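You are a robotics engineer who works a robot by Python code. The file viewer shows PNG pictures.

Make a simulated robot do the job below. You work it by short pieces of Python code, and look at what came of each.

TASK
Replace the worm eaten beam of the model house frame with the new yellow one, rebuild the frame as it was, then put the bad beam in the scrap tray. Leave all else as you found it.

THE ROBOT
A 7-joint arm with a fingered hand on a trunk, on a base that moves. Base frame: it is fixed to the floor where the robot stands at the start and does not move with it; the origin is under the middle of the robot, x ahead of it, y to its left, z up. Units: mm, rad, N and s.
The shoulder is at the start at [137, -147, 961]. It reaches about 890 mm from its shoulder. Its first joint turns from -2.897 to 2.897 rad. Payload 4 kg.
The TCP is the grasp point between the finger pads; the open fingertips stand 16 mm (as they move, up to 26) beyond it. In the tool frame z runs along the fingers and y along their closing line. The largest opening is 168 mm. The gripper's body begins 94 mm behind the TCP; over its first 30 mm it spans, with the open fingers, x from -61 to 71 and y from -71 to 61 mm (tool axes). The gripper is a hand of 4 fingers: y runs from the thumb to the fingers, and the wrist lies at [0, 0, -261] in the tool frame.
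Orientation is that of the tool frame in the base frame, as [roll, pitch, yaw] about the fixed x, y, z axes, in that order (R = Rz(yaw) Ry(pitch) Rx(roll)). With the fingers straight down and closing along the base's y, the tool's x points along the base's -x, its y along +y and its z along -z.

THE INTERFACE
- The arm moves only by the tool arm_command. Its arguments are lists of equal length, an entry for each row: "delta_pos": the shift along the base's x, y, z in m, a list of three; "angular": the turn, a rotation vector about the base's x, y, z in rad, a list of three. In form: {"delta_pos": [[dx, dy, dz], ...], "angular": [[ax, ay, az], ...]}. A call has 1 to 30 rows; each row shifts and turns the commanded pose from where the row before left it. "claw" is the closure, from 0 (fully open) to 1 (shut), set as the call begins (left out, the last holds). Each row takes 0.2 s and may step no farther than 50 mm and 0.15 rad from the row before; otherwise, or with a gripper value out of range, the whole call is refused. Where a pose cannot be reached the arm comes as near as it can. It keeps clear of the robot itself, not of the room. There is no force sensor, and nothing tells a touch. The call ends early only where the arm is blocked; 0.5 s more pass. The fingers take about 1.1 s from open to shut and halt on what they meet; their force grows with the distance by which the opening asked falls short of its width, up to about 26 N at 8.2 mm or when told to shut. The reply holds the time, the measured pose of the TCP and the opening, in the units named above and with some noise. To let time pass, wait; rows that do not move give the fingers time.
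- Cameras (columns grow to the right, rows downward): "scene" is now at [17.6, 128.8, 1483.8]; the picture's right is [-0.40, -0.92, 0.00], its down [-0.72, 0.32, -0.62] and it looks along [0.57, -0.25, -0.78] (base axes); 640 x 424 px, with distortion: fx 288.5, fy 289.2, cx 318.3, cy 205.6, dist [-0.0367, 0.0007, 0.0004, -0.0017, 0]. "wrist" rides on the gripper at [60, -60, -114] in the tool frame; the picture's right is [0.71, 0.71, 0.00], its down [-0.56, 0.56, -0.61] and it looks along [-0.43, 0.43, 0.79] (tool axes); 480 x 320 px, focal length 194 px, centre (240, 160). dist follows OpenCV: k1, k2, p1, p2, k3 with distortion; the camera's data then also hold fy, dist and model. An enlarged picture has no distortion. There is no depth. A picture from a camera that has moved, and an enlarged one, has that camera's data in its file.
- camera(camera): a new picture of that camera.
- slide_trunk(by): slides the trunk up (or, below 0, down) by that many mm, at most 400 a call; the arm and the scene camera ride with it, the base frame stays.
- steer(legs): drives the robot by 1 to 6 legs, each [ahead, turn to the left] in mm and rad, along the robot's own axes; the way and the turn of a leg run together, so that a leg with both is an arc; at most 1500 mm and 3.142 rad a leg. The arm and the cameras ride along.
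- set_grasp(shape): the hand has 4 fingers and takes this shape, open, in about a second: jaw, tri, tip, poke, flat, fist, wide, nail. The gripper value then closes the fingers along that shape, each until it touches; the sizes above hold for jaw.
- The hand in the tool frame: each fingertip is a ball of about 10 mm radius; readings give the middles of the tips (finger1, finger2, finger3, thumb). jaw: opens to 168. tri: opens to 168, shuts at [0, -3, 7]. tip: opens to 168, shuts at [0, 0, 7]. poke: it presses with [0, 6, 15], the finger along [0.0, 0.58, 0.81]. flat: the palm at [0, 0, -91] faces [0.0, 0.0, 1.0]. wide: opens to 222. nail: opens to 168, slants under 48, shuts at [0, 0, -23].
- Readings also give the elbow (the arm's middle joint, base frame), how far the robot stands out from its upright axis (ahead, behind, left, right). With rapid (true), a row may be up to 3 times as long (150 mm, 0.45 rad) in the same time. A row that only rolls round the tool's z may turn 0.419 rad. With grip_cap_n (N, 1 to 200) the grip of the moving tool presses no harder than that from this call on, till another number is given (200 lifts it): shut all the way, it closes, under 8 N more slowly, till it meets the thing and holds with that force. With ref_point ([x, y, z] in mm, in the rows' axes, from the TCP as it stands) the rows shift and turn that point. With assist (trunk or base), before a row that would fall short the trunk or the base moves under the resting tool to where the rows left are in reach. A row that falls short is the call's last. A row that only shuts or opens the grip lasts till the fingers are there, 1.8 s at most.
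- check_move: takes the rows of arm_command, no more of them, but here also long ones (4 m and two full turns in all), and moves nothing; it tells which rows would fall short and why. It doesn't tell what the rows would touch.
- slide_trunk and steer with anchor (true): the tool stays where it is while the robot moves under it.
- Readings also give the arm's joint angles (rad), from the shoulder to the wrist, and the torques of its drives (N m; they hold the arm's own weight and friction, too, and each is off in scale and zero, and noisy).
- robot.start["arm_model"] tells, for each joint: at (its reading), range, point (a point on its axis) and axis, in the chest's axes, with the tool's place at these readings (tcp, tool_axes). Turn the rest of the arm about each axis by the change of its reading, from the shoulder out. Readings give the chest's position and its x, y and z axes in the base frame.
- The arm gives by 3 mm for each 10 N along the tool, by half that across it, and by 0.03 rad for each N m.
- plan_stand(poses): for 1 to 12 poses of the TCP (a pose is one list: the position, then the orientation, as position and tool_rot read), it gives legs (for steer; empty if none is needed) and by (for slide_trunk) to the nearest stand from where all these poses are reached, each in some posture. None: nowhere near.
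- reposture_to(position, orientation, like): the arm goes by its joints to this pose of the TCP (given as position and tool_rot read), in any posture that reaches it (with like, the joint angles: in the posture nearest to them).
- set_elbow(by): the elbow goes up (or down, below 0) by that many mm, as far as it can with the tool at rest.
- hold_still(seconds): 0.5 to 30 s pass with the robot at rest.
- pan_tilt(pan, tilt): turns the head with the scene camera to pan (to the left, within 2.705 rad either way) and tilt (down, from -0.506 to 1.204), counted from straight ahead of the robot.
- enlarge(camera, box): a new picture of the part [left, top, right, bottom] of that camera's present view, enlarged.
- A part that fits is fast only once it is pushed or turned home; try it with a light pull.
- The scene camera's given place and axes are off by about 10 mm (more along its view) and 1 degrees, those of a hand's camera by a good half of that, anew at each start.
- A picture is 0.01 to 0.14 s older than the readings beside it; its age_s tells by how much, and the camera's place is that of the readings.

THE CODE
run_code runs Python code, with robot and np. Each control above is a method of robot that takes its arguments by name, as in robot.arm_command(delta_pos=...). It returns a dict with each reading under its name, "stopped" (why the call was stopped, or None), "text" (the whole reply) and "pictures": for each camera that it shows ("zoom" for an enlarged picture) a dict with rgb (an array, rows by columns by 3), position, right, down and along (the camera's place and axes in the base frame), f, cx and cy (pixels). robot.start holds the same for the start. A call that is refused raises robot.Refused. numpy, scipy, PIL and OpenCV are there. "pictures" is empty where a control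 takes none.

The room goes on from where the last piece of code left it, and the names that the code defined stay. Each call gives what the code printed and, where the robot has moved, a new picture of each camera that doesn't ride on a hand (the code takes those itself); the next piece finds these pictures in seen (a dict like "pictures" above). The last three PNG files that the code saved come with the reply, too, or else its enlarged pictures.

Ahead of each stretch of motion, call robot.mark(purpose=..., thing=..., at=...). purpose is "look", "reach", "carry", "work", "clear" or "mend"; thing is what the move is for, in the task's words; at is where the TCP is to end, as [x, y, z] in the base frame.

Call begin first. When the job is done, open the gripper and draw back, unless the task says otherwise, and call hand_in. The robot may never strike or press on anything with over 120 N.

Request:
begin()

```text
The code runs in /workdir/runs/start0.
time: 0.0
position: [366.4, -122.2, 1053.4]
tool_rot: [3.14, -0.001, -3.141]
opening: 167.9
shape: jaw
fingertips: [[93.2, 0.1, 7.2], [-0.2, 92.8, 6.6], [-93.3, 0.5, 7.2], [-0.9, -92.6, 7.4]]
joint angles: [1.087, -1.187, -0.356, 2.002, -0.021, 1.496, -1.45]
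joint torques: [0.07, 0.31, -3.71, -6.24, -0.03, 0.02, -0.07]
elbow: [79.2, -153.6, 1297.4]
trunk travel left (down, up): [-525.0, 65.0]
robot x, y, heading: [-1.6, -0.8, 0.002]
stands out: [471.0, 255.0, 267.0, 267.0]
chest position: [0.7, -0.6, 1041.0]
chest axes: [[1.0, 0.0, 0.0], [0.0, 1.0, 0.0], [0.0, 0.0, 1.0]]
head pan, tilt: [-0.415, 0.901]
at 0 s; pictures: scene
```

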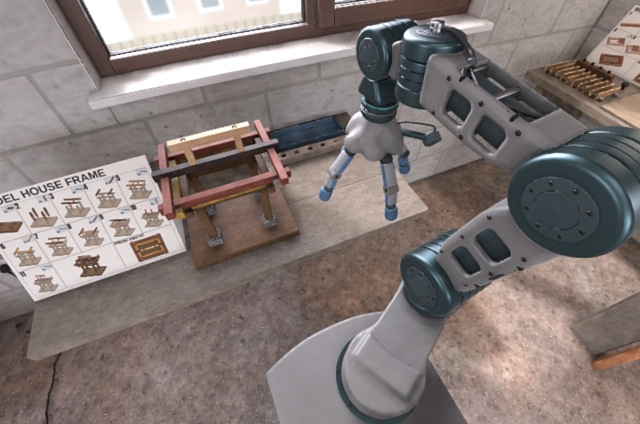

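```python
from PIL import Image
import json
print({k:v for k,v in robot.start.items() if k not in('pictures','text')})
def save(p,name,scale=1):
    im=Image.fromarray(p['rgb'])
    if scale!=1: im=im.resize((int(im.width*scale),int(im.height*scale)),Image.LANCZOS)
    im.save(name)
P={}
def zoom(name,box,cam='scene'):
    r=robot.enlarge(camera=cam,box=box); p=r['pictures']['zoom']; P[name]=p; save(p,name+'.png'); return p
p=zoom('a0',[130,100,330,280])
print({k:v for k,v in p.items() if k!='rgb'},p['rgb'].shape)
zoom('a1',[0,150,190,305])
zoom('a2',[240,90,400,200])
```

```text
{'stopped': None, 'time': 0.0, 'position': [366.4, -122.2, 1053.4], 'tool_rot': [3.14, -0.001, -3.141], 'opening': 167.9, 'shape': 'jaw', 'fingertips': [[93.2, 0.1, 7.2], [-0.2, 92.8, 6.6], [-93.3, 0.5, 7.2], [-0.9, -92.6, 7.4]], 'joint angles': [1.087, -1.187, -0.356, 2.002, -0.021, 1.496, -1.45], 'joint torques': [0.07, 0.31, -3.71, -6.24, -0.03, 0.02, -0.07], 'elbow': [79.2, -153.6, 1297.4], 'trunk travel left (down, up)': [-525.0, 65.0], 'robot x, y, heading': [-1.6, -0.8, 0.002], 'stands out': [471.0, 255.0, 267.0, 267.0], 'chest position': [0.7, -0.6, 1041.0], 'chest axes': [[1.0, 0.0, 0.0], [0.0, 1.0, 0.0], [0.0, 0.0, 1.0]], 'head pan, tilt': [-0.415, 0.901], 'arm_model': {'at': [1.08717, -1.18595, -0.35535, 2.00119, -0.02164, 1.49592, -1.45019], 'range': [[-2.86234, 2.86234], [-2.35619, 2.35619], [-1.46608, 2.05949], [0.03491, 2.56563], [-1.46608, 1.46608], [-2.00713, 2.00713], [-3.00197, 3.00197]], 'point': [[60.0, 0.0, -159.7], [137.2, -146.9, -79.7], [137.2, -146.9, 0.1], [79.9, -152.6, 258.5], [292.5, -131.5, 278.5], [366.6, -122.6, 272.9], [366.6, -122.5, 202.9]], 'axis': [[0.0, 0.0, -1.0], [0.0, 0.0, -1.0], [-0.0986, 0.9951, 0.0], [-0.0986, 0.9951, 0.0], [-0.0745, -0.0074, -0.9972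], [-0.1201, 0.9928, 0.0016], [-0.0003, 0.0016, -1.0]], 'slides': [False, False, False, False, False, False, False], 'tcp': [366.6, -122.2, 12.1], 'tool_axes': [[-1.0, 0.0001, 0.0003], [0.0001, 1.0, 0.0016], [-0.0003, 0.0016, -1.0]]}}
{'position': array([  17.6,  128.8, 1483.8]), 'right': array([-0.403 , -0.9152,  0.    ]), 'down': array([-0.7176,  0.316 , -0.6207]), 'along': array([ 0.568 , -0.2501, -0.7841]), 'f': 666.6, 'cx': 527.7, 'cy': 248.1, 'age_s': 0.098} (422, 640, 3)
at 0 s; pictures: a0.png, a1.png, a2.png
```

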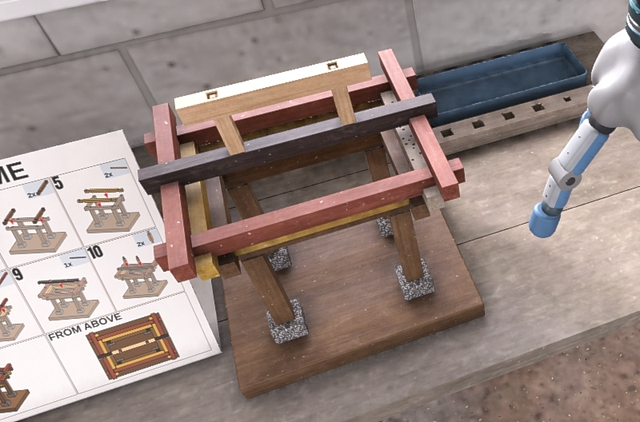

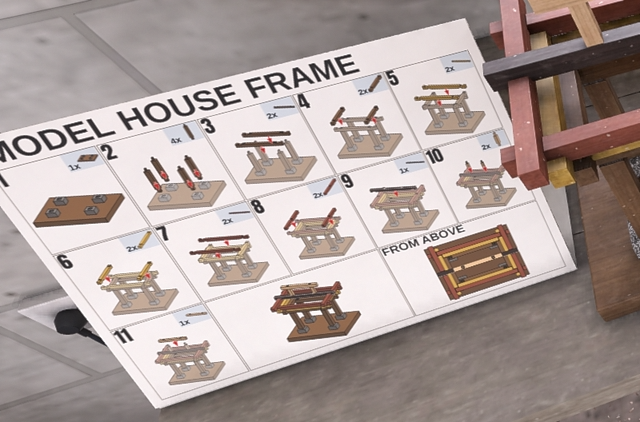

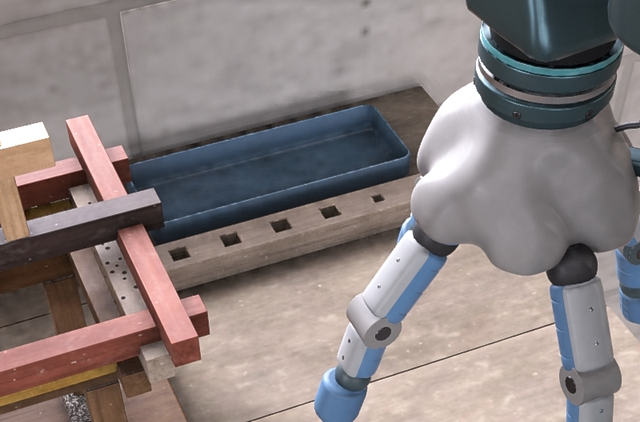

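```python
zoom('a3',[0,175,107,245])
zoom('a4',[70,165,177,235])
zoom('a5',[15,225,122,295])
```

```text
at 0 s; pictures: a3.png, a4.png, a5.png
```

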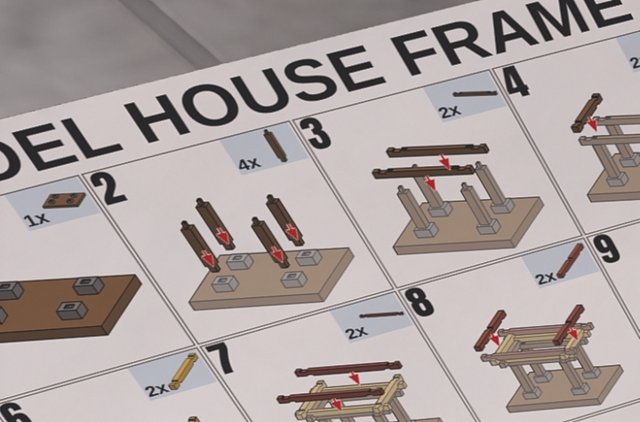

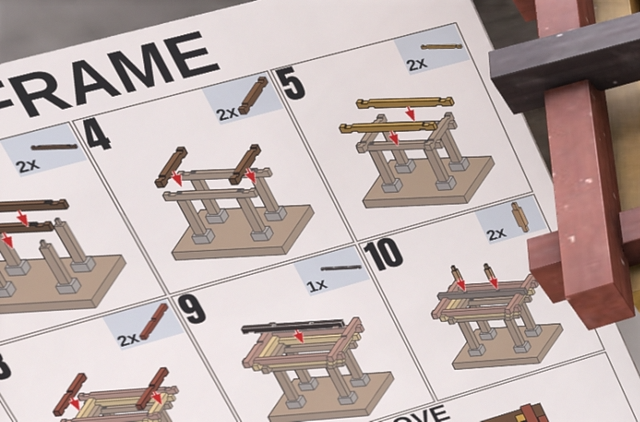

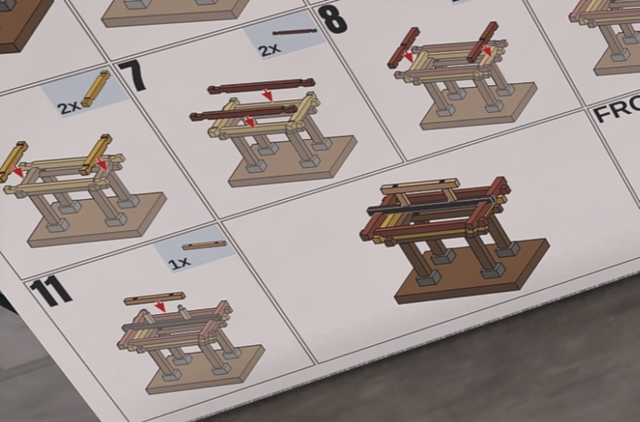

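```python
zoom('a6',[140,130,247,230])
zoom('a7',[210,110,317,210])
zoom('a8',[500,20,640,130])
```

```text
at 0 s; pictures: a6.png, a7.png, a8.png
```

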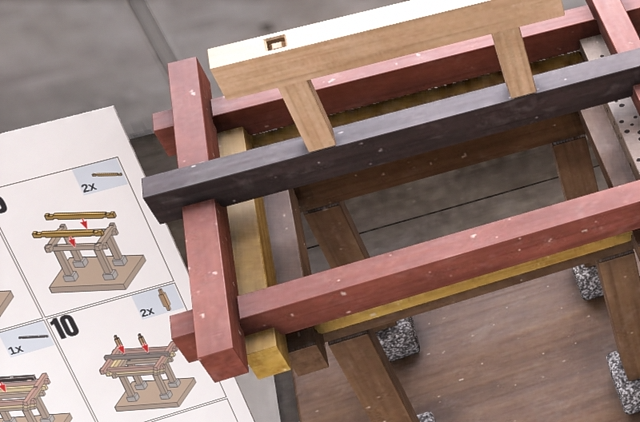

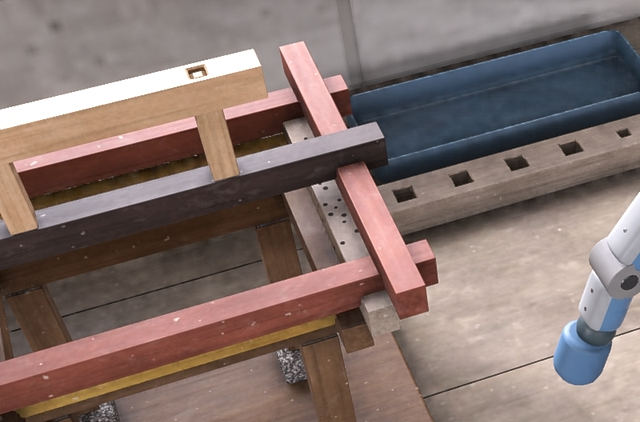

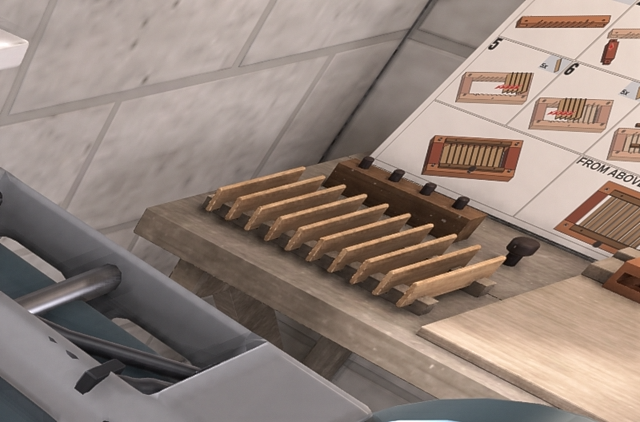

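```python
r=robot.camera(camera='wrist'); p=r['pictures']['wrist']; P['w0']=p; save(p,'w0.png',2)
print({k:v for k,v in p.items() if k!='rgb'})
r=robot.camera(camera='scene'); p=r['pictures']['scene']; P['s0']=p; save(p,'s0.png',2)
print({k:v for k,v in p.items() if k!='rgb'})
zoom('a9',[330,130,460,240])
```

```text
{'position': array([ 307.7, -183.3, 1167.2]), 'right': array([-7.074e-01,  7.068e-01,  6.000e-04]), 'down': array([0.5581, 0.5581, 0.6141]), 'along': array([ 0.4337,  0.4348, -0.7892]), 'f': 193.7, 'cx': 240.0, 'cy': 160.0, 'age_s': 0.103}
{'position': array([  17.6,  128.8, 1483.8]), 'right': array([-0.403 , -0.9152,  0.    ]), 'down': array([-0.7176,  0.316 , -0.6207]), 'along': array([ 0.568 , -0.2501, -0.7841]), 'f': 288.5, 'cx': 318.3, 'cy': 205.6, 'fy': 289.2, 'dist': array([-0.0367,  0.0007,  0.0004, -0.0017,  0.    ]), 'model': 'radial', 'age_s': 0.098}
at 0 s; pictures: w0.png, s0.png, a9.png
```

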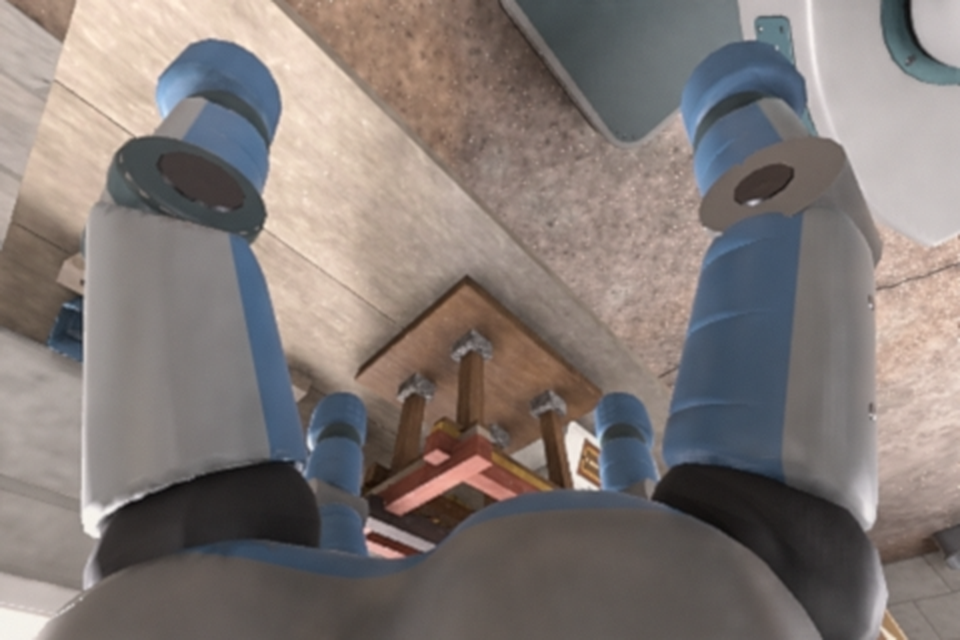

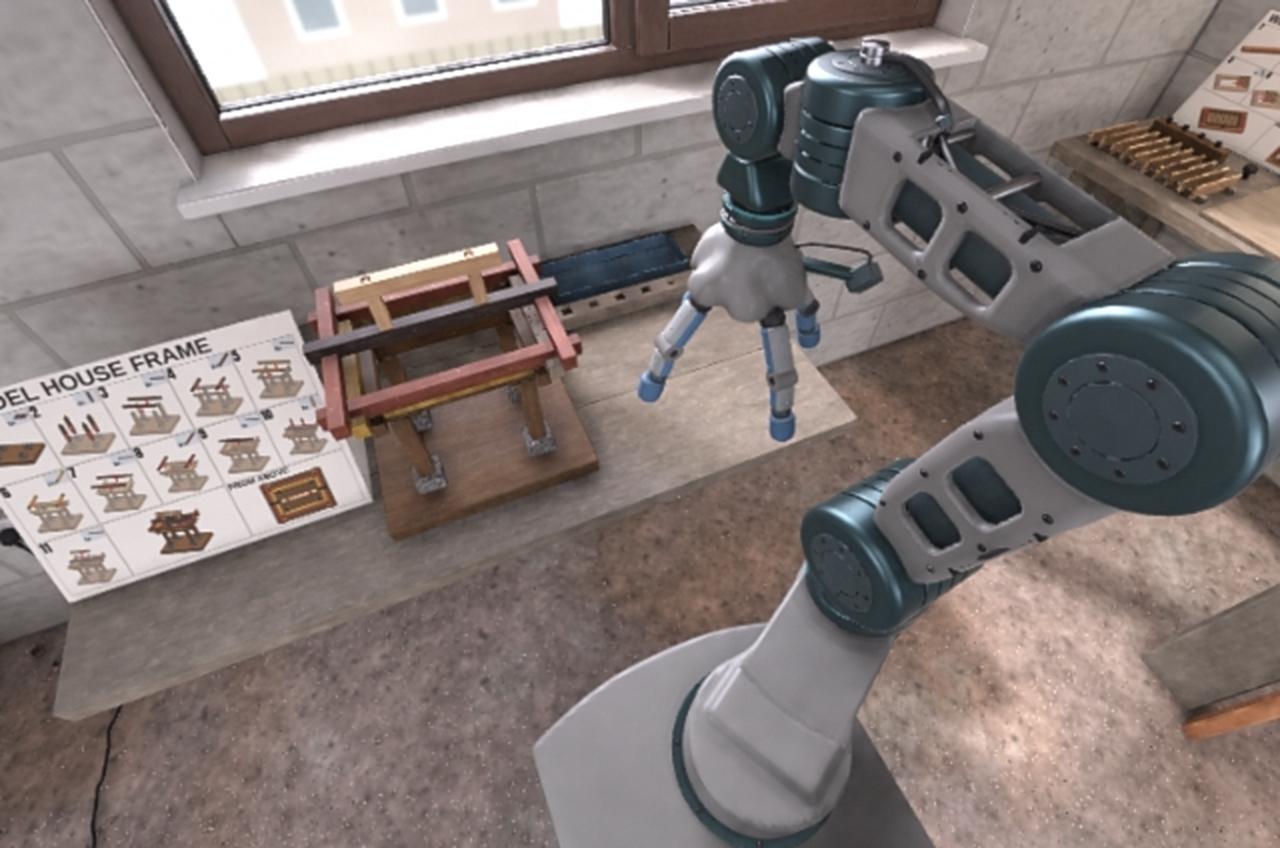

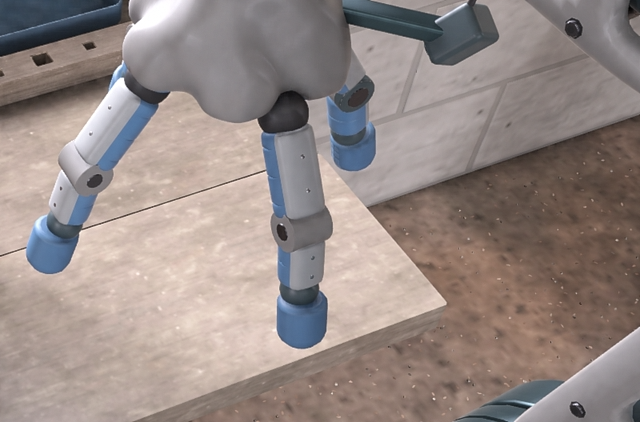

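```python
zoom('w0z',[150,125,330,285],'wrist')
zoom('a10',[170,185,310,278])
zoom('a11',[255,105,362,175])
```

```text
at 0 s; pictures: w0z.png, a10.png, a11.png
```

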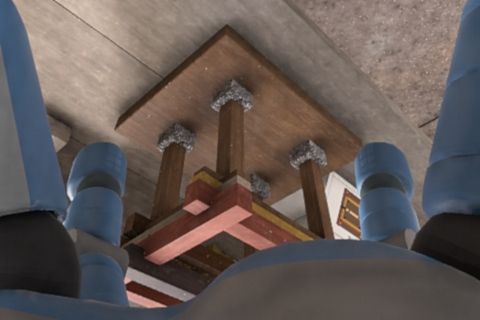

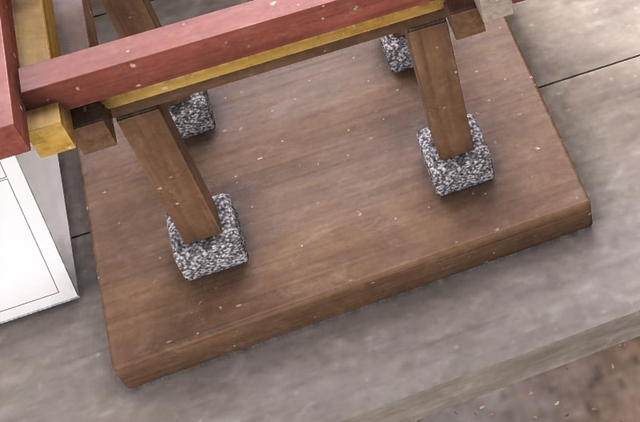

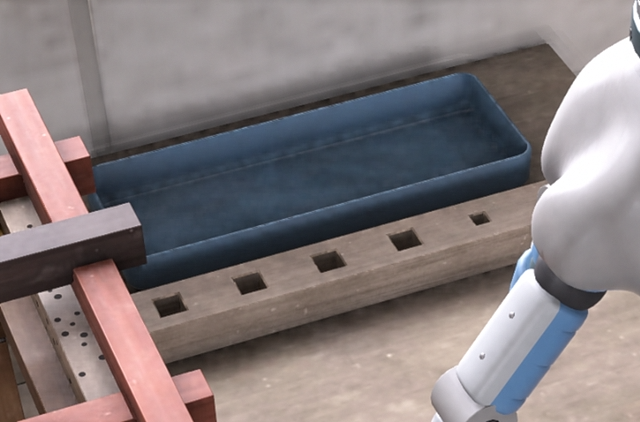

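```python
robot.mark(purpose='look',thing='new yellow beam',at=[366,-122,1053])
r=robot.pan_tilt(pan=0.6,tilt=0.75)
print(r['text'])
```

```text
time: 1.7
position: [366.4, -122.2, 1053.3]
tool_rot: [3.14, -0.001, -3.141]
opening: 167.9
shape: jaw
fingertips: [[93.2, 0.1, 7.2], [-0.2, 92.8, 6.6], [-93.3, 0.5, 7.2], [-0.9, -92.6, 7.4]]
joint angles: [1.087, -1.187, -0.356, 2.002, -0.021, 1.496, -1.45]
joint torques: [-0.1, 0.44, -3.91, -6.47, 0.03, 0.01, -0.01]
elbow: [79.2, -153.6, 1297.4]
trunk travel left (down, up): [-525.0, 65.0]
robot x, y, heading: [-1.6, -0.8, 0.002]
stands out: [471.0, 255.0, 269.0, 267.0]
chest position: [0.7, -0.6, 1041.0]
chest axes: [[1.0, 0.0, 0.0], [0.0, 1.0, 0.0], [0.0, 0.0, 1.0]]
head pan, tilt: [0.599, 0.75]
at 2 s; pictures: scene
```

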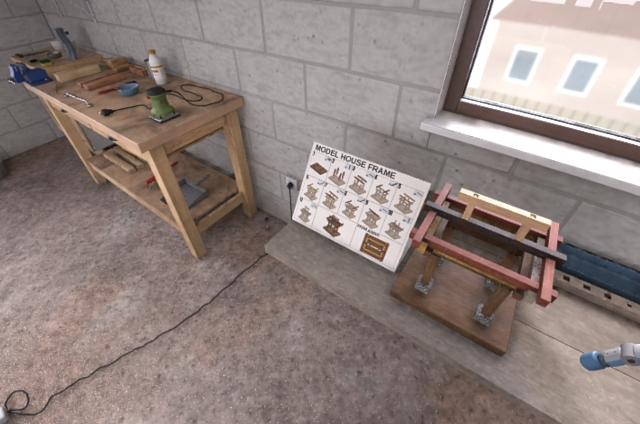

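```python
P['s1']=seen['scene']
print({k:v for k,v in seen['scene'].items() if k!='rgb'})
zoom('b0',[385,175,600,360])
zoom('b1',[0,20,250,200])
zoom('b2',[285,135,440,275])
```

```text
{'position': array([  17.5,  216. , 1497.3]), 'right': array([ 0.5642, -0.8256,  0.    ]), 'down': array([-0.563 , -0.3847, -0.7314]), 'along': array([ 0.6039,  0.4127, -0.6819]), 'f': 288.5, 'cx': 318.3, 'cy': 205.6, 'fy': 289.2, 'dist': array([-0.0367,  0.0007,  0.0004, -0.0017,  0.    ]), 'model': 'radial', 'age_s': 0.084}
at 2 s; pictures: b0.png, b1.png, b2.png
```

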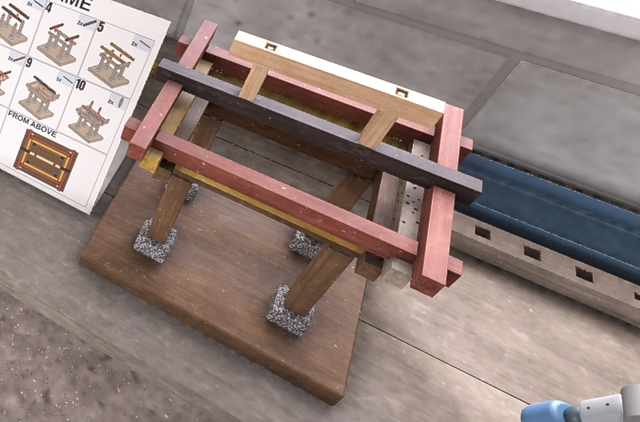

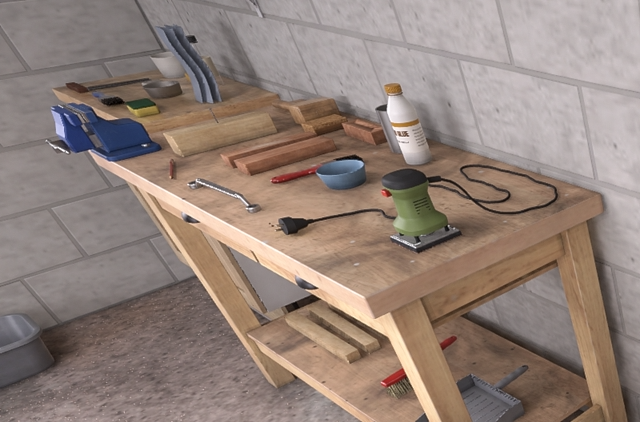

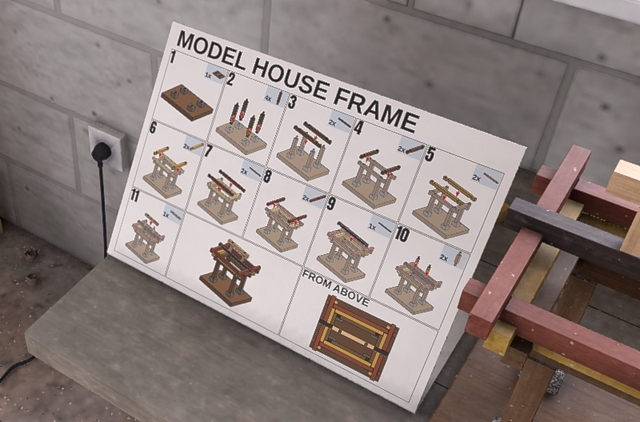

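```python
zoom('b3',[405,180,512,260])
zoom('b4',[490,205,597,315])
r=robot.pan_tilt(pan=-1.45,tilt=0.7)
```

```text
at 4 s; pictures: scene, b3.png, b4.png
```

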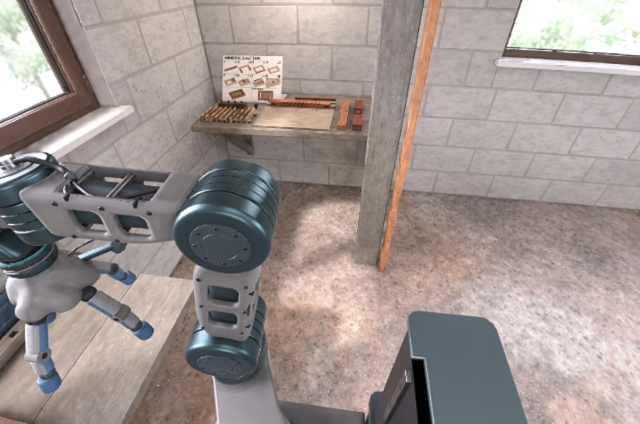

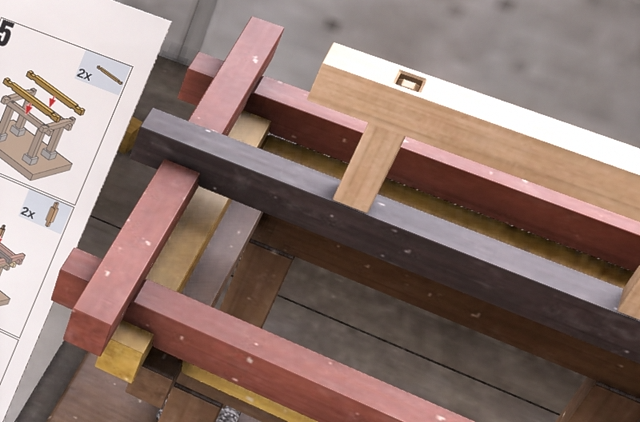

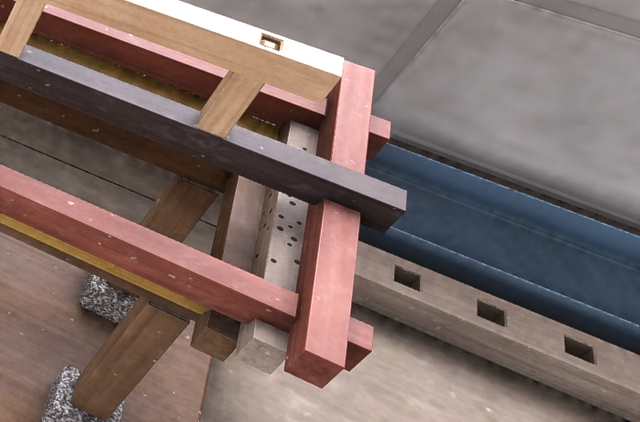

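```python
import cv2
P['s2']=seen['scene']
def ray(p,u,v):
    if isinstance(p,str): p=P[p]
    if 'dist' in p:
        K=np.array([[p['f'],0,p['cx']],[0,p.get('fy',p['f']),p['cy']],[0,0,1]])
        x,y=cv2.undistortPoints(np.array([[[u,v]]],float),K,np.array(p['dist']))[0,0]
    else:
        x=(u-p['cx'])/p['f']; y=(v-p['cy'])/p['f']
    d=x*np.array(p['right'])+y*np.array(p['down'])+np.array(p['along'])
    return np.array(p['position'],float),d/np.linalg.norm(d)
def tri(*obs):
    A=np.zeros((3,3));b=np.zeros(3);rs=[ray(*o) for o in obs]
    for o,d in rs:
        M=np.eye(3)-np.outer(d,d);A+=M;b+=M@o
    X=np.linalg.solve(A,b)
    return X.round(1),[round(float(np.linalg.norm(np.cross(X-o,d))),1) for o,d in rs]
def onz(p,u,v,z):
    o,d=ray(p,u,v); return (o+d*(z-o[2])/d[2]).round(1)
def proj(p,X):
    if isinstance(p,str): p=P[p]
    X=np.atleast_2d(np.array(X,float))-p['position']
    z=X@p['along'];x=X@p['right']/z;y=X@p['down']/z
    if 'dist' in p:
        k1,k2,p1,p2,k3=p['dist'];r2=x*x+y*y;s=1+k1*r2+k2*r2**2+k3*r2**3
        x,y=x*s+2*p1*x*y+p2*(r2+2*x*x),y*s+p1*(r2+2*y*y)+2*p2*x*y
    return np.c_[p['cx']+p['f']*x,p['cy']+p.get('fy',p['f'])*y]
print('plate FR top',tri(('a10',590,203),('w0z',228,25),('b0',343,390)))
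print('plate FL top',tri(('a10',114,371),('w0z',365,143),('b0',80,257)))
print('red cross R front top right corner',tri(('a7',425,286),('b4',342,366)))
print('black R top front',tri(('a7',384,139),('b4',405,212)))
print('ridge R top back',tri(('a7',254,49),('b4',345,61)))
print('ridge L top back',tri(('a6',208,49),('b3',333,42)))
print('red cross L top back-left',tri(('a6',168,63),('b3',251,16)))
```

```text
plate FR top (array([493.7, -16.6, 756.1]), [9.9, 0.8, 9.3])
plate FL top (array([498.2, 296.5, 744.8]), [6.5, 4.0, 4.4])
red cross R front top right corner (array([ 465.7,    7.9, 1014.4]), [5.2, 5.2])
black R top front (array([ 571.8,   -7.1, 1030. ]), [5.2, 5.2])
ridge R top back (array([ 594.3,   51.5, 1092.8]), [4.2, 4.2])
ridge L top back (array([ 602. ,  229.8, 1089.2]), [4.2, 4.2])
red cross L top back-left (array([ 710. ,  272.7, 1012.9]), [4.4, 4.4])
at 4 s; pictures: none, as the robot has not moved
```

```python
print('plate FR bottom',tri(('a10',592,224),('b0',333,405)))
print('table FR corner',tri(('a9',446,304),('s2',193,279)))
for z in (715,725,735):
    print(z,'table FR',onz('a9',446,304,z),onz('s2',193,279,z),'FL',onz('s0',27,356,z),onz('s1',265,248,z),'BR',onz('a11',548,43,z))
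    print('  yellow',onz('b3',128,135,z+15),'tray',onz('a11',470,73,z+35),onz('a11',532,150,z+35),onz('a11',90,197,z+35))
    print('  rack',onz('a11',170,304,z+35),onz('a11',479,218,z+35),'sheet',onz('b2',415,413,z),onz('b2',108,258,z))
print('sill L', tri(('s0',89,103),('s1',421,123)))
print('sheet TR',tri(('a1',466,18),('b2',527,147)))
print(robot.plan_stand(poses=[[590,140,1080,3.14,0,3.14],[700,140,1080,3.14,0,3.14],[480,-250,740,3.14,0,3.14],[620,-250,740,3.14,0,3.14],[780,250,740,3.14,0,3.14],[780,-250,760,3.14,0,3.14]]))
```

```text
plate FR bottom (array([450.4,  -1.5, 793.6]), [6.1, 6.1])
table FR corner (array([ 342.5, -351.2,  851.9]), [2.6, 2.6])
715 table FR [ 410.1 -452.1  715. ] [ 427.9 -442.2  715. ] FL [430.5 737.7 715. ] [430.8 720.4 715. ] BR [1024.2 -457.6  715. ]
  yellow [929.6 340.6 730. ] tray [ 967.9 -362.3  750. ] [ 870.  -362.6  750. ] [944.1 -68.1 750. ]
  rack [822.1 -81.8 750. ] [ 819.3 -297.4  750. ] sheet [590.5 311.9 715. ] [586.8 723.3 715. ]
725 table FR [ 405.  -444.5  725. ] [ 421.8 -435.7  725. ] FL [425.2 729.8 725. ] [425.5 714.  725. ] BR [1011.1 -449.9  725. ]
  yellow [917.7 339.  740. ] tray [ 955.  -355.6  760. ] [ 858.4 -355.9  760. ] [931.5 -65.5 760. ]
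  rack [811.2 -78.9 760. ] [ 808.4 -291.6  760. ] sheet [583.2 310.7 725. ] [579.5 716.8 725. ]
735 table FR [ 399.9 -436.9  735. ] [ 415.8 -429.3  735. ] FL [419.8 721.8 735. ] [420.2 707.5 735. ] BR [ 998.  -442.3  735. ]
  yellow [905.9 337.4 750. ] tray [ 942.  -348.9  770. ] [ 846.7 -349.2  770. ] [918.9 -62.8 770. ]
  rack [800.2 -76.1 770. ] [ 797.4 -285.8  770. ] sheet [575.8 309.4 735. ] [572.3 710.4 735. ]
sill L (array([ 954.4,  435.8, 1037.3]), [4.2, 4.2])
sheet TR (array([ 687. ,  305.5, 1009.9]), [4.7, 4.7])
{'stopped': None, 'text': 'legs: [[0.0, 0.464], [335.4, 0.0], [0.0, -0.464]]\nby: 0.0', 'legs': [[0.0, 0.464], [335.4, 0.0], [0.0, -0.464]], 'by': 0.0, 'pictures': {}}
at 4 s; pictures: scene
```

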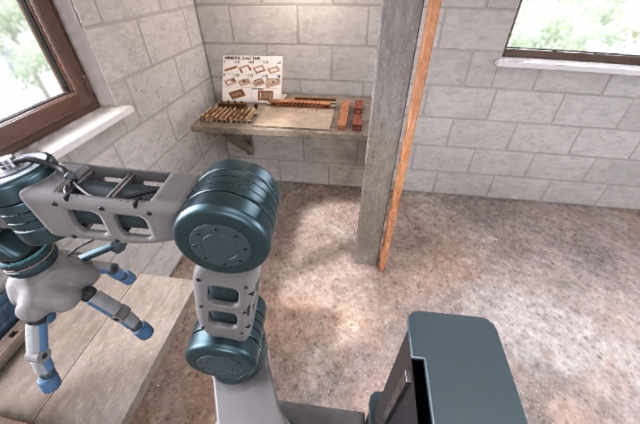

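```python
for X in [(918,339,740),(918,215,740),(918,95,740),(918,0,740),(800,250,740)]:
    print(X,proj('w0',X).round(),proj('s0',X).round(),proj('s1',X).round())
zoom('c0',[10,255,170,405])
zoom('w0y',[120,170,220,290],'wrist')
Image.fromarray(P['b3']['rgb'][80:200,80:200]).resize((720,720),Image.BICUBIC).save('t.png')
```

```text
(918, 339, 740) [[225. 246.]] [[166. 173.]] [[423. 206.]]
(918, 215, 740) [[202. 235.]] [[200. 163.]] [[455. 218.]]
(918, 95, 740) [[177. 223.]] [[232. 155.]] [[489. 232.]]
(918, 0, 740) [[154. 211.]] [[256. 148.]] [[518. 244.]]
(800, 250, 740) [[229. 227.]] [[196. 188.]] [[436. 234.]]
at 4 s; pictures: c0.png, w0y.png, t.png
```

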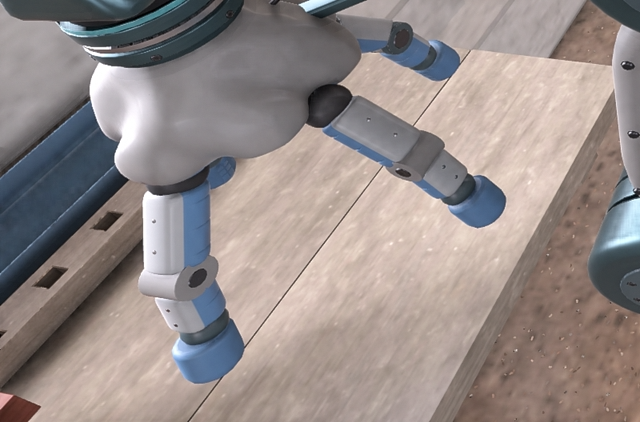

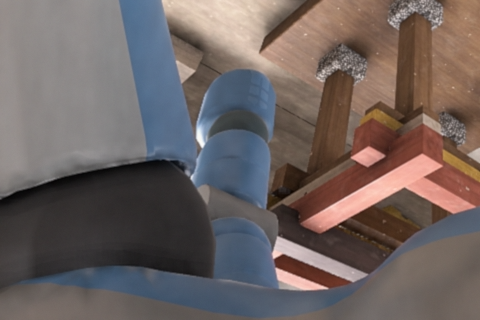

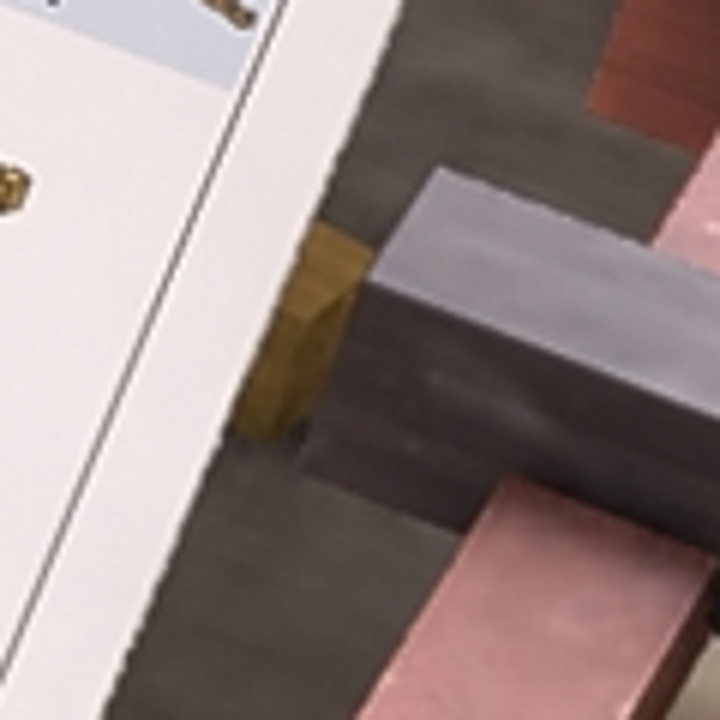

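```python
from scipy.spatial.transform import Rotation as Rot
from scipy.optimize import least_squares
sift=cv2.SIFT_create(contrastThreshold=0.02)
def feats(n):
    g=cv2.cvtColor(P[n]['rgb'],cv2.COLOR_RGB2GRAY)
    return sift.detectAndCompute(g,None)
FE={}
def match(a,b,tol=12):
    for n in (a,b):
        if n not in FE: FE[n]=feats(n)
    (k1,d1),(k2,d2)=FE[a],FE[b]
    ms=cv2.BFMatcher().knnMatch(d1,d2,k=2);out=[]
    for m,n in ms:
        if m.distance<0.72*n.distance:
            o=[(a,*k1[m.queryIdx].pt),(b,*k2[m.trainIdx].pt)]
            X,e=tri(*o)
            if max(e)<tol and 200<np.dot(X-P[a]['position'],P[a]['along'])<4000: out.append(o)
    return out
M=[]
for a,b in [('s0','s1'),('s0','s2'),('a0','b0'),('a1','b2'),('a6','b3'),('a7','b4'),('a10','b0'),('a9','c0'),('a11','b4'),('a4','b3'),('a4','b2'),('a5','b2'),('a2','c0')]:
    m=match(a,b);print(a,b,len(m));M+=m
st=robot.start
Rt=Rot.from_euler('xyz',st['tool_rot']).as_matrix()
tips=np.array(st['position'])+np.array(st['fingertips'])@Rt.T
for n in ('a9','c0','b0','a0','w0'): print(n,proj(n,tips).round(1).tolist())
```

```text
s0 s1 220
s0 s2 72
a0 b0 203
a1 b2 288
a6 b3 109
a7 b4 87
a10 b0 44
a9 c0 74
a11 b4 57
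a4 b3 106
a4 b2 105
a5 b2 51
a2 c0 32
a9 [[276.4, 308.1], [32.1, 235.3], [109.5, 82.4], [327.2, 137.3]]
c0 [[465.2, 197.3], [198.5, 343.1], [194.0, 163.6], [421.3, 58.5]]
b0 [[746.9, 684.1], [524.7, 411.6], [684.2, 373.3], [939.4, 618.7]]
a0 [[680.9, 258.8], [532.5, 214.5], [579.5, 121.6], [711.9, 155.0]]
w0 [[362.3, 52.6], [309.4, 206.4], [174.2, 206.2], [124.2, 54.5]]
at 4 s; pictures: none, as the robot has not moved
```

```python
CAM={n:('w' if n.startswith('w') else 's') for n in P}
def kind(n): return 'w' if n.startswith('w') else 's'
ERR={'s':np.zeros(6),'w':np.zeros(6)}
def corr(n,E=None):
    p=P[n];e=(E or ERR)[kind(n)]
    R=np.c_[p['right'],p['down'],p['along']].astype(float)
    U,_,Vt=np.linalg.svd(R);R=U@Vt
    q=dict(p);q['position']=np.array(p['position'])+R@e[3:]
    R2=R@Rot.from_rotvec(e[:3]).as_matrix()
    q['right'],q['down'],q['along']=R2.T
    return q
def ctri(*obs): return tri(*[(corr(o[0]),o[1],o[2]) for o in obs])
def conz(n,u,v,z): return onz(corr(n),u,v,z)
def cproj(n,X): return proj(corr(n),X)
def normxy(n,u,v):
    p=P[n]
    if 'dist' in p:
        K=np.array([[p['f'],0,p['cx']],[0,p.get('fy',p['f']),p['cy']],[0,0,1]])
        return cv2.undistortPoints(np.array([[[u,v]]],float),K,np.array(p['dist']))[0,0]
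    return np.array([(u-p['cx'])/p['f'],(v-p['cy'])/p['f']])
def pairres(pairs,C):
    # epipolar residual in px
    out=[]
    for (a,b),(xa,xb) in pairs.items():
        A,B=C[a],C[b]
        da=xa@np.array([A['right'],A['down'],A['along']]);db=xb@np.array([B['right'],B['down'],B['along']])
        da/=np.linalg.norm(da,axis=1)[:,None];db/=np.linalg.norm(db,axis=1)[:,None]
        t=B['position']-A['position'];t/=np.linalg.norm(t)
        na=np.cross(t,da);nb=np.cross(t,db)
        e=np.sum(na*db,1)/np.sqrt(np.sum(nb**2,1)/A['f']**2+np.sum(na**2,1)/B['f']**2)
        out.append(e)
    return np.concatenate(out)
def mkpairs(M):
    d={}
    for o in M:
        d.setdefault((o[0][0],o[1][0]),[]).append((np.r_[normxy(*o[0]),1],np.r_[normxy(*o[1]),1]))
    return {k:(np.array([x[0] for x in v]),np.array([x[1] for x in v])) for k,v in d.items()}
pairs=mkpairs(M)
known=[('a9',302,320,tips[0],2.5),('a9',52,244,tips[1],2.5),('a9',351,146,tips[3],2.5),('c0',477,201,tips[0],2.5),('c0',208,357,tips[1],2.5),('c0',438,60,tips[3],2.5),('a0',543,220,tips[1],1.5),('b0',545,416,tips[1],3),
 ('w0',372,50,tips[0],3),('w0',110,50,tips[3],3),('w0z',384,173,tips[1],3),('w0z',97,173,tips[2],3)]
tracks=[[('a10',590,203),('w0z',228,25),('b0',343,390)],[('a10',114,371),('w0z',365,143),('b0',80,257)],
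 [('a7',425,286),('b4',342,366),('w0y',443,164)],[('a9',446,304),('s2',193,279)],[('a7',428,239),('b4',373,327),('w0y',367,167)]]
tracks=tracks[:4]
def res(x):
    E={'s':x[:6],'w':x[6:12]};C={n:corr(n,E) for n in P}
    r=[pairres(pairs,C)/0.5]
    for n,u,v,X,s in known: r.append((proj(C[n],X)[0]-[u,v])/s)
    for i,t in enumerate(tracks):
        X=x[12+3*i:15+3*i]
        for n,u,v in t: r.append((proj(C[n],X)[0]-[u,v])/1.5)
    r.append(x[:3]/0.015);r.append(x[3:6]/8);r.append(x[6:9]/0.01);r.append(x[9:12]/5)
    return np.concatenate(r)
x0=np.r_[np.zeros(12),np.concatenate([tri(*t)[0] for t in tracks])]
s=least_squares(res,x0,loss='soft_l1',x_scale='jac')
print(s.x[:12].round(4),s.x[12:].reshape(-1,3).round(1))
r=res(s.x);n=len(M);print(np.median(abs(r[:n])),r[n:].round(1))
ERR={'s':s.x[:6],'w':s.x[6:12]}
print('plate FR bottom',ctri(('a10',592,224),('b0',333,405)))
print('black R top front',ctri(('a7',384,139),('b4',405,212)))
print('ridge R top back',ctri(('a7',254,49),('b4',345,61)))
print('ridge L top back',ctri(('a6',208,49),('b3',333,42)))
print('red cross L top back-left',ctri(('a6',168,63),('b3',251,16)))
print('sill L', ctri(('s0',89,103),('s1',421,123)))
print('sheet TR',ctri(('a1',466,18),('b2',527,147)),'BR',ctri(('a1',578,269),('b2',415,413)),'BL',ctri(('a1',160,408),('b2',108,258)))
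```

```text
[ 8.7000e-03 -3.1000e-03  1.0000e-03 -9.1461e+00 -8.1055e+00 -6.6295e+00
 -3.4600e-02 -2.7000e-03 -1.0000e-04  1.0836e+00 -6.9208e+00  8.0569e+00] [[ 503.6   -8.5  758.1]
 [ 512.3  310.3  747.6]
 [ 489.1   10.6 1006.5]
 [ 377.2 -377.2  818.6]]
0.5955188890012231 [-2.8  5.2  0.2  6.6 -3.2  6.5  4.5  4.9  8.1  0.7  1.8  5.7  1.2  6.6
 -3.   3.3  0.5 -0.5  0.4  0.3 -0.5 -1.8  1.9 -2.1  0.1 -0.5 -0.2  0.7
 -1.1  3.4  0.2  0.1  0.4 -0.7  0.1 -3.1  0.4  0.7 -0.4  0.4 -0.9  2.9
  0.  -0.3  0.9  2.6  0.6 -0.2  0.1 -1.1 -1.  -0.8 -3.5 -0.3 -0.   0.2
 -1.4  1.6]
plate FR bottom (array([490.9,  -4.4, 751.6]), [0.1, 0.1])
black R top front (array([ 594.7,   -3.3, 1028.4]), [0.1, 0.1])
ridge R top back (array([ 613.7,   57.9, 1096.1]), [0.4, 0.4])
ridge L top back (array([ 635.9,  242.5, 1083.2]), [0.1, 0.1])
red cross L top back-left (array([759. , 289.4, 997.9]), [0.2, 0.2])
sill L (array([1033.5,  467.4, 1019.4]), [0.8, 0.8])
sheet TR (array([738.2, 325. , 992. ]), [0.5, 0.5]) BR (array([584.2, 325.4, 736.9]), [0.2, 0.2]) BL (array([580.1, 730.5, 744.6]), [2.8, 2.8])
at 4 s; pictures: none, as the robot has not moved
```

```python
def station(n): return (kind(n),)+tuple(np.round(P[n]['position'],1))+tuple(np.round(P[n]['along'],4))
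print({n:station(n)[1:] for n in P})
def stn(n):
    if n.startswith('w'): return 3
    if n in('s1',) or n.startswith('b'): return 1
    if n in('s2',) or n.startswith('c'): return 2
    return 0
def res(x):
    C={}
    for n in P:
        k=stn(n);e=(x[:6] if kind(n)=='s' else x[6:12]).copy();e[:3]+=x[12+3*k:15+3*k]
        C[n]=corr(n,{'s':e,'w':e})
    r=[pairres(pairs,C)/1.5]
    for n,u,v,X,s in known: r.append((proj(C[n],X)[0]-[u,v])/s)
    for i,t in enumerate(tracks):
        X=x[24+3*i:27+3*i]
        for n,u,v in t: r.append((proj(C[n],X)[0]-[u,v])/1.5)
    r.append(x[:3]/0.015);r.append(x[3:6]/8);r.append(x[6:9]/0.01);r.append(x[9:12]/5);r.append(x[12:24]/0.002)
    return np.concatenate(r)
x0=np.r_[np.zeros(24),np.concatenate([tri(*t)[0] for t in tracks])]
s=least_squares(res,x0,loss='soft_l1',x_scale='jac')
np.set_printoptions(suppress=True,linewidth=160)
print(s.x[:24].round(4),s.x[24:].reshape(-1,3).round(1))
r=res(s.x);n=len(M);print(np.median(abs(r[:n])),r[n:].round(1))
i=0
for k,(xa,xb) in pairs.items():
    print(k,np.median(r[i:i+len(xa)]*1.5).round(2),np.median(abs(r[i:i+len(xa)])*1.5).round(2));i+=len(xa)
```

```text
{'a0': (np.float64(17.6), np.float64(128.8), np.float64(1483.8), np.float64(0.568), np.float64(-0.2501), np.float64(-0.7841)), 'a1': (np.float64(17.6), np.float64(128.8), np.float64(1483.8), np.float64(0.568), np.float64(-0.2501), np.float64(-0.7841)), 'a2': (np.float64(17.6), np.float64(128.8), np.float64(1483.8), np.float64(0.568), np.float64(-0.2501), np.float64(-0.7841)), 'a3': (np.float64(17.6), np.float64(128.8), np.float64(1483.8), np.float64(0.568), np.float64(-0.2501), np.float64(-0.7841)), 'a4': (np.float64(17.6), np.float64(128.8), np.float64(1483.8), np.float64(0.568), np.float64(-0.2501), np.float64(-0.7841)), 'a5': (np.float64(17.6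), np.float64(128.8), np.float64(1483.8), np.float64(0.568), np.float64(-0.2501), np.float64(-0.7841)), 'a6': (np.float64(17.6), np.float64(128.8), np.float64(1483.8), np.float64(0.568), np.float64(-0.2501), np.float64(-0.7841)), 'a7': (np.float64(17.6), np.float64(128.8), np.float64(1483.8), np.float64(0.568), np.float64(-0.2501), np.float64(-0.7841)), 'a8': (np.float64(17.6), np.float64(128.8), np.float64(1483.8), np.float64(0.568), np.float64(-0.2501), np.float64(-0.7841)), 'w0': (np.float64(307.7), np.float64(-183.3), np.float64(1167.2), np.float64(0.4337), np.float64(0.4348), np.float64(-0.7892)), 's0': (np.float64(17.6), np.float64(128.8), np.float64(1483.8), np.float64(0.568), np.float64(-0.2501), np.float64(-0.7841)), 'a9': (np.float64(17.6), np.float64(128.8), np.float64(1483.8), np.float64(0.568), np.float64(-0.2501), np.float64(-0.7841)), 'w0z': (np.float64(307.7), np.float64(-183.3), np.float64(1167.2), np.float64(0.4337), np.float64(0.4348), np.float64(-0.7892)), 'a10': (np.float64(17.6), np.float64(128.8), np.float64(1483.8), np.float64(0.568), np.float64(-0.2501), np.float64(-0.7841)), 'a11': (np.float64(17.6), np.float64(128.8), np.float64(1483.8), np.float64(0.568), np.float64(-0.2501), np.float64(-0.7841)), 's1': (np.float64(17.5), np.float64(216.0), np.float64(1497.3), np.float64(0.6039), np.float64(0.4127), np.float64(-0.6819)), 'b0': (np.float64(17.5), np.float64(216.0), np.float64(1497.3), np.float64(0.6039), np.float64(0.4127), np.float64(-0.6819)), 'b1': (np.float64(17.5), np.float64(216.0), np.float64(1497.3), np.float64(0.6039), np.float64(0.4127), np.float64(-0.6819)), 'b2': (np.float64(17.5), np.float64(216.0), np.float64(1497.3), np.float64(0.6039), np.float64(0.4127), np.float64(-0.6819)), 'b3': (np.float64(17.5), np.float64(216.0), np.float64(1497.3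), np.float64(0.6039), np.float64(0.4127), np.float64(-0.6819)), 'b4': (np.float64(17.5), np.float64(216.0), np.float64(1497.3), np.float64(0.6039), np.float64(0.4127), np.float64(-0.6819)), 's2': (np.float64(-48.2), np.float64(67.2), np.float64(1502.2), np.float64(0.0936), np.float64(-0.7597), np.float64(-0.6434)), 'c0': (np.float64(-48.2), np.float64(67.2), np.float64(1502.2), np.float64(0.0936), np.float64(-0.7597), np.float64(-0.6434)), 'w0y': (np.float64(307.7), np.float64(-183.4), np.float64(1167.2), np.float64(0.4336), np.float64(0.4349), np.float64(-0.7892))}
[ -0.0104  -0.0033   0.0088  -8.6339 -14.7212  -3.2859  -0.0094   0.0019   0.0005   1.1507  -4.5337   9.5828  -0.0039  -0.0002   0.0001   0.0096  -0.0033
   0.0124  -0.0003   0.006   -0.0187  -0.0003   0.0001   0.    ] [[ 502.5   -6.4  737.8]
 [ 511.8  316.9  731.6]
 [ 487.    11.8  996.8]
 [ 358.8 -359.6  824.6]]
0.17618345194922805 [-2.3 -0.4 -0.   1.3 -2.7 -0.5  0.6  1.5  3.5 -3.2 -2.1  1.7  1.   1.2  1.1  1.2  0.  -0.5 -0.2  0.2 -0.5  0.2  0.4  0.1  0.1 -0.9 -0.   0.3 -1.7  2.5  0.8
  0.5 -0.2  1.1 -0.4 -2.9 -0.5  0.2  0.6 -0.4  0.3 -0.5  0.  -0.3  0.9  2.7 -0.7 -0.2  0.6 -1.1 -1.8 -0.4 -0.9  0.2  0.1  0.2 -0.9  1.9 -1.9 -0.1  0.1  4.8
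 -1.7  6.2 -0.2  3.  -9.3 -0.1  0.   0. ]
('s0', 's1') -0.06 0.17
('s0', 's2') 0.13 0.31
('a0', 'b0') 0.09 0.29
('a1', 'b2') 0.04 0.19
('a6', 'b3') 0.1 0.36
('a7', 'b4') 0.07 0.67
('a10', 'b0') 0.41 0.49
('a9', 'c0') -0.06 0.15
('a11', 'b4') -0.14 0.89
('a4', 'b3') -0.21 0.71
('a4', 'b2') -0.12 0.25
('a5', 'b2') -0.09 0.17
('a2', 'c0') -0.09 0.31
at 4 s; pictures: none, as the robot has not moved
```

```python
def camcorr(n,ec,ew=np.zeros(6),fs=0):
    p=P[n];R=np.c_[p['right'],p['down'],p['along']].astype(float)
    U,_,Vt=np.linalg.svd(R);R=U@Vt
    q=dict(p);q['position']=np.array(p['position'])+R@ec[3:]+ew[3:]
    R2=Rot.from_rotvec(ew[:3]).as_matrix()@R@Rot.from_rotvec(ec[:3]).as_matrix()
    q['right'],q['down'],q['along']=R2.T
    return q
def run(sc,sw,usew=True):
    def res(x):
        C={n:(camcorr(n,x[:6],x[12:18]) if kind(n)=='s' else camcorr(n,x[6:12])) for n in P}
        r=[pairres(pairs,C)/1.0]
        for n,u,v,X,s in known: r.append((proj(C[n],X)[0]-[u,v])/s)
        for i,t in enumerate(tracks[:3]):
            X=x[18+3*i:21+3*i]
            for n,u,v in t: r.append((proj(C[n],X)[0]-[u,v])/1.5)
        r+=[x[:3]/0.015/sc,x[3:6]/8/sc,x[6:9]/0.01,x[9:12]/5,x[12:15]/0.015/sw,x[15:18]/8/sw]
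        return np.concatenate(r)
    x0=np.r_[np.zeros(18),np.concatenate([tri(*t)[0] for t in tracks[:3]])]
    s=least_squares(res,x0,loss='cauchy',x_scale=np.r_[[.01]*3,[5]*3,[.01]*3,[5]*3,[.01]*3,[5]*3,[5]*9])
    print(sc,sw,s.cost,s.x[:18].round(4),s.x[18:].reshape(-1,3).round(1))
    r=res(s.x);n=len(M);print(np.median(abs(r[:n])),r[n:].round(1))
    return s.x
run(1,1e-3);run(1e-3,1);run(1,1);
```

```text
1 0.001 357.33152967199595 [ 0.0102 -0.0075 -0.0007 -7.2063 -4.5149 -2.6938 -0.0314 -0.003  -0.0009  1.1198 -6.8812  8.5384  0.      0.     -0.     -0.0001 -0.     -0.0001] [[ 505.3   -7.2  752.2]
 [ 513.1  312.4  742.7]
 [ 490.5   12.5 1001.8]]
0.20347577763162633 [-1.5  3.3  0.8  4.5 -1.5  4.4  3.2  3.6  5.9 -0.7  1.   4.2  1.8  4.4 -0.3  3.9  0.6 -0.4  0.3  0.3 -0.4 -1.2  1.7 -1.6  0.3 -0.  -0.2  0.6 -0.4  4.4 -0.1
 -0.   0.3 -0.8  0.2 -2.8 -0.9  0.5  0.1  0.8 -0.6  0.7  0.7 -0.5 -0.  -0.9 -0.6 -0.3 -3.1 -0.3 -0.1  0.2 -1.4  1.7  0.   0.  -0.  -0.  -0.  -0. ]
0.001 1 355.6672991564693 [  0.0091  -0.0051   0.      -7.8266  -0.      -0.      -0.0031   0.0035   0.0004   0.835   -3.4157   9.512    0.0153   0.0234   0.0037  15.1159 -12.1664
   1.8709] [[501.4  -6.8 734.6]
 [507.4 312.7 730.2]
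 [486.1  11.  992.7]]
0.22406329034979383 [  -1.1    0.1   -0.9    0.2   -0.    -1.6    1.2    1.8    0.1   -1.4   -1.8    0.2    0.1    0.1    1.2    1.    -0.1   -0.6    0.     0.    -0.4    0.2
    0.4    0.2    0.2   -0.4    0.1    0.    -1.5    3.8    0.4    0.    -0.1    0.4   -0.6   -3.    -0.9   -0.     0.3    0.1    0.1   -4.6  603.4 -340.9
    0.  -978.3   -0.    -0.    -0.3    0.4    0.     0.2   -0.7    1.9    1.     1.6    0.2    1.9   -1.5    0.2]
1 1 336.01705047706594 [  0.0085  -0.0021   0.0033  -7.8045  -3.6962  -2.2466  -0.0062   0.002   -0.0007   1.078   -3.8913   9.5516   0.0147   0.0155   0.0122   8.7575 -12.2059
  -3.3167] [[503.1  -6.3 735.4]
 [508.9 314.4 729.5]
 [487.2  12.1 992.8]]
0.22184964759070624 [-1.5 -0.  -1.   0.1 -0.1 -1.2  0.8  1.8  0.4 -1.8 -1.6  0.4  0.  -0.   1.7  1.2  0.  -0.5 -0.   0.  -0.5  0.2  0.4  0.   0.3 -0.2 -0.1  0.4 -0.9  4.3  0.3
  0.1 -0.   0.2 -0.3 -2.8 -1.8  0.1  0.4 -0.   0.1 -4.   0.6 -0.1  0.2 -1.  -0.5 -0.3 -0.6  0.2 -0.1  0.2 -0.8  1.9  1.   1.   0.8  1.1 -1.5 -0.4]
at 4 s; pictures: none, as the robot has not moved
```

```python
import time
xx=run(1,1)
def corr(n,E=None):
    return camcorr(n,xx[:6],xx[12:18]) if kind(n)=='s' else camcorr(n,xx[6:12])
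print('cord',[conz('s1',u,v,0) for u,v in [(265,255),(150,340),(50,397)]],'bench leg',conz('s1',199,258,0))
print('black R top front',ctri(('a7',384,139),('b4',405,212)))
print('ridge R top back',ctri(('a7',254,49),('b4',345,61)))
print('ridge L top back',ctri(('a6',208,49),('b3',333,42)))
print('red cross L top back-left',ctri(('a6',168,63),('b3',251,16)))
print('sill L', ctri(('s0',89,103),('s1',421,123)))
print('sheet TR',ctri(('a1',466,18),('b2',527,147)),'BR',ctri(('a1',578,269),('b2',415,413)),'BL',ctri(('a1',160,408),('b2',108,258)))
for z in (705,715):
    print(z,'table FR',conz('a9',446,304,z),conz('s2',193,279,z),'FL',conz('s0',27,356,z),conz('s1',265,248,z),'BR',conz('a11',548,43,z))
    print('  yellow',conz('b3',130,133,z+20),'tray',conz('a11',470,73,z+35),conz('a11',532,150,z+35),conz('a11',90,197,z+35))
print('base corner',[conz('s0',268,372,z) for z in (150,250,350)])
```

```text
1 1 336.01705047706594 [  0.0085  -0.0021   0.0033  -7.8045  -3.6962  -2.2466  -0.0062   0.002   -0.0007   1.078   -3.8913   9.5516   0.0147   0.0155   0.0122   8.7575 -12.2059
  -3.3167] [[503.1  -6.3 735.4]
 [508.9 314.4 729.5]
 [487.2  12.1 992.8]]
0.22184964759070624 [-1.5 -0.  -1.   0.1 -0.1 -1.2  0.8  1.8  0.4 -1.8 -1.6  0.4  0.  -0.   1.7  1.2  0.  -0.5 -0.   0.  -0.5  0.2  0.4  0.   0.3 -0.2 -0.1  0.4 -0.9  4.3  0.3
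  0.1 -0.   0.2 -0.3 -2.8 -1.8  0.1  0.4 -0.   0.1 -4.   0.6 -0.1  0.2 -1.  -0.5 -0.3 -0.6  0.2 -0.1  0.2 -0.8  1.9  1.   1.   0.8  1.1 -1.5 -0.4]
cord [array([ 751. , 1189.5,    0. ]), array([  -2.1, 1312.4,    0. ]), array([-440.4, 1462.1,    0. ])] bench leg [ 489.9 1531.6    0. ]
black R top front (array([ 605. ,   -5.5, 1000.7]), [0.0, 0.0])
ridge R top back (array([ 622.7,   55.9, 1071.4]), [0.6, 0.6])
ridge L top back (array([ 637.4,  242. , 1064.9]), [0.1, 0.1])
red cross L top back-left (array([757.9, 291.3, 979. ]), [0.0, 0.0])
sill L (array([1026. ,  470.2, 1001.2]), [0.3, 0.3])
sheet TR (array([735.7, 326.6, 974.6]), [0.4, 0.4]) BR (array([578.5, 329.5, 721.7]), [0.5, 0.5]) BL (array([563.8, 726.8, 745.3]), [2.5, 2.5])
705 table FR [ 424.7 -441.9  705. ] [ 443.5 -444.7  705. ] FL [441.4 761.9 705. ] [431.  749.9 705. ] BR [1033.8 -437.9  705. ]
  yellow [927.1 362.7 725. ] tray [ 979.  -345.2  740. ] [ 882. -347.  740.] [957.6 -53.4 740. ]
715 table FR [ 419.7 -434.7  715. ] [ 437.5 -438.5  715. ] FL [436.2 753.7 715. ] [425.9 743.1 715. ] BR [1020.9 -430.7  715. ]
  yellow [915.4 360.7 735. ] tray [ 966.2 -338.9  750. ] [ 870.6 -340.6  750. ] [945.2 -51.  750. ]
base corner [array([278.6, 256.2, 150. ]), array([260.1, 246.2, 250. ]), array([241.5, 236.2, 350. ])]
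at 4 s; pictures: none, as the robot has not moved
```

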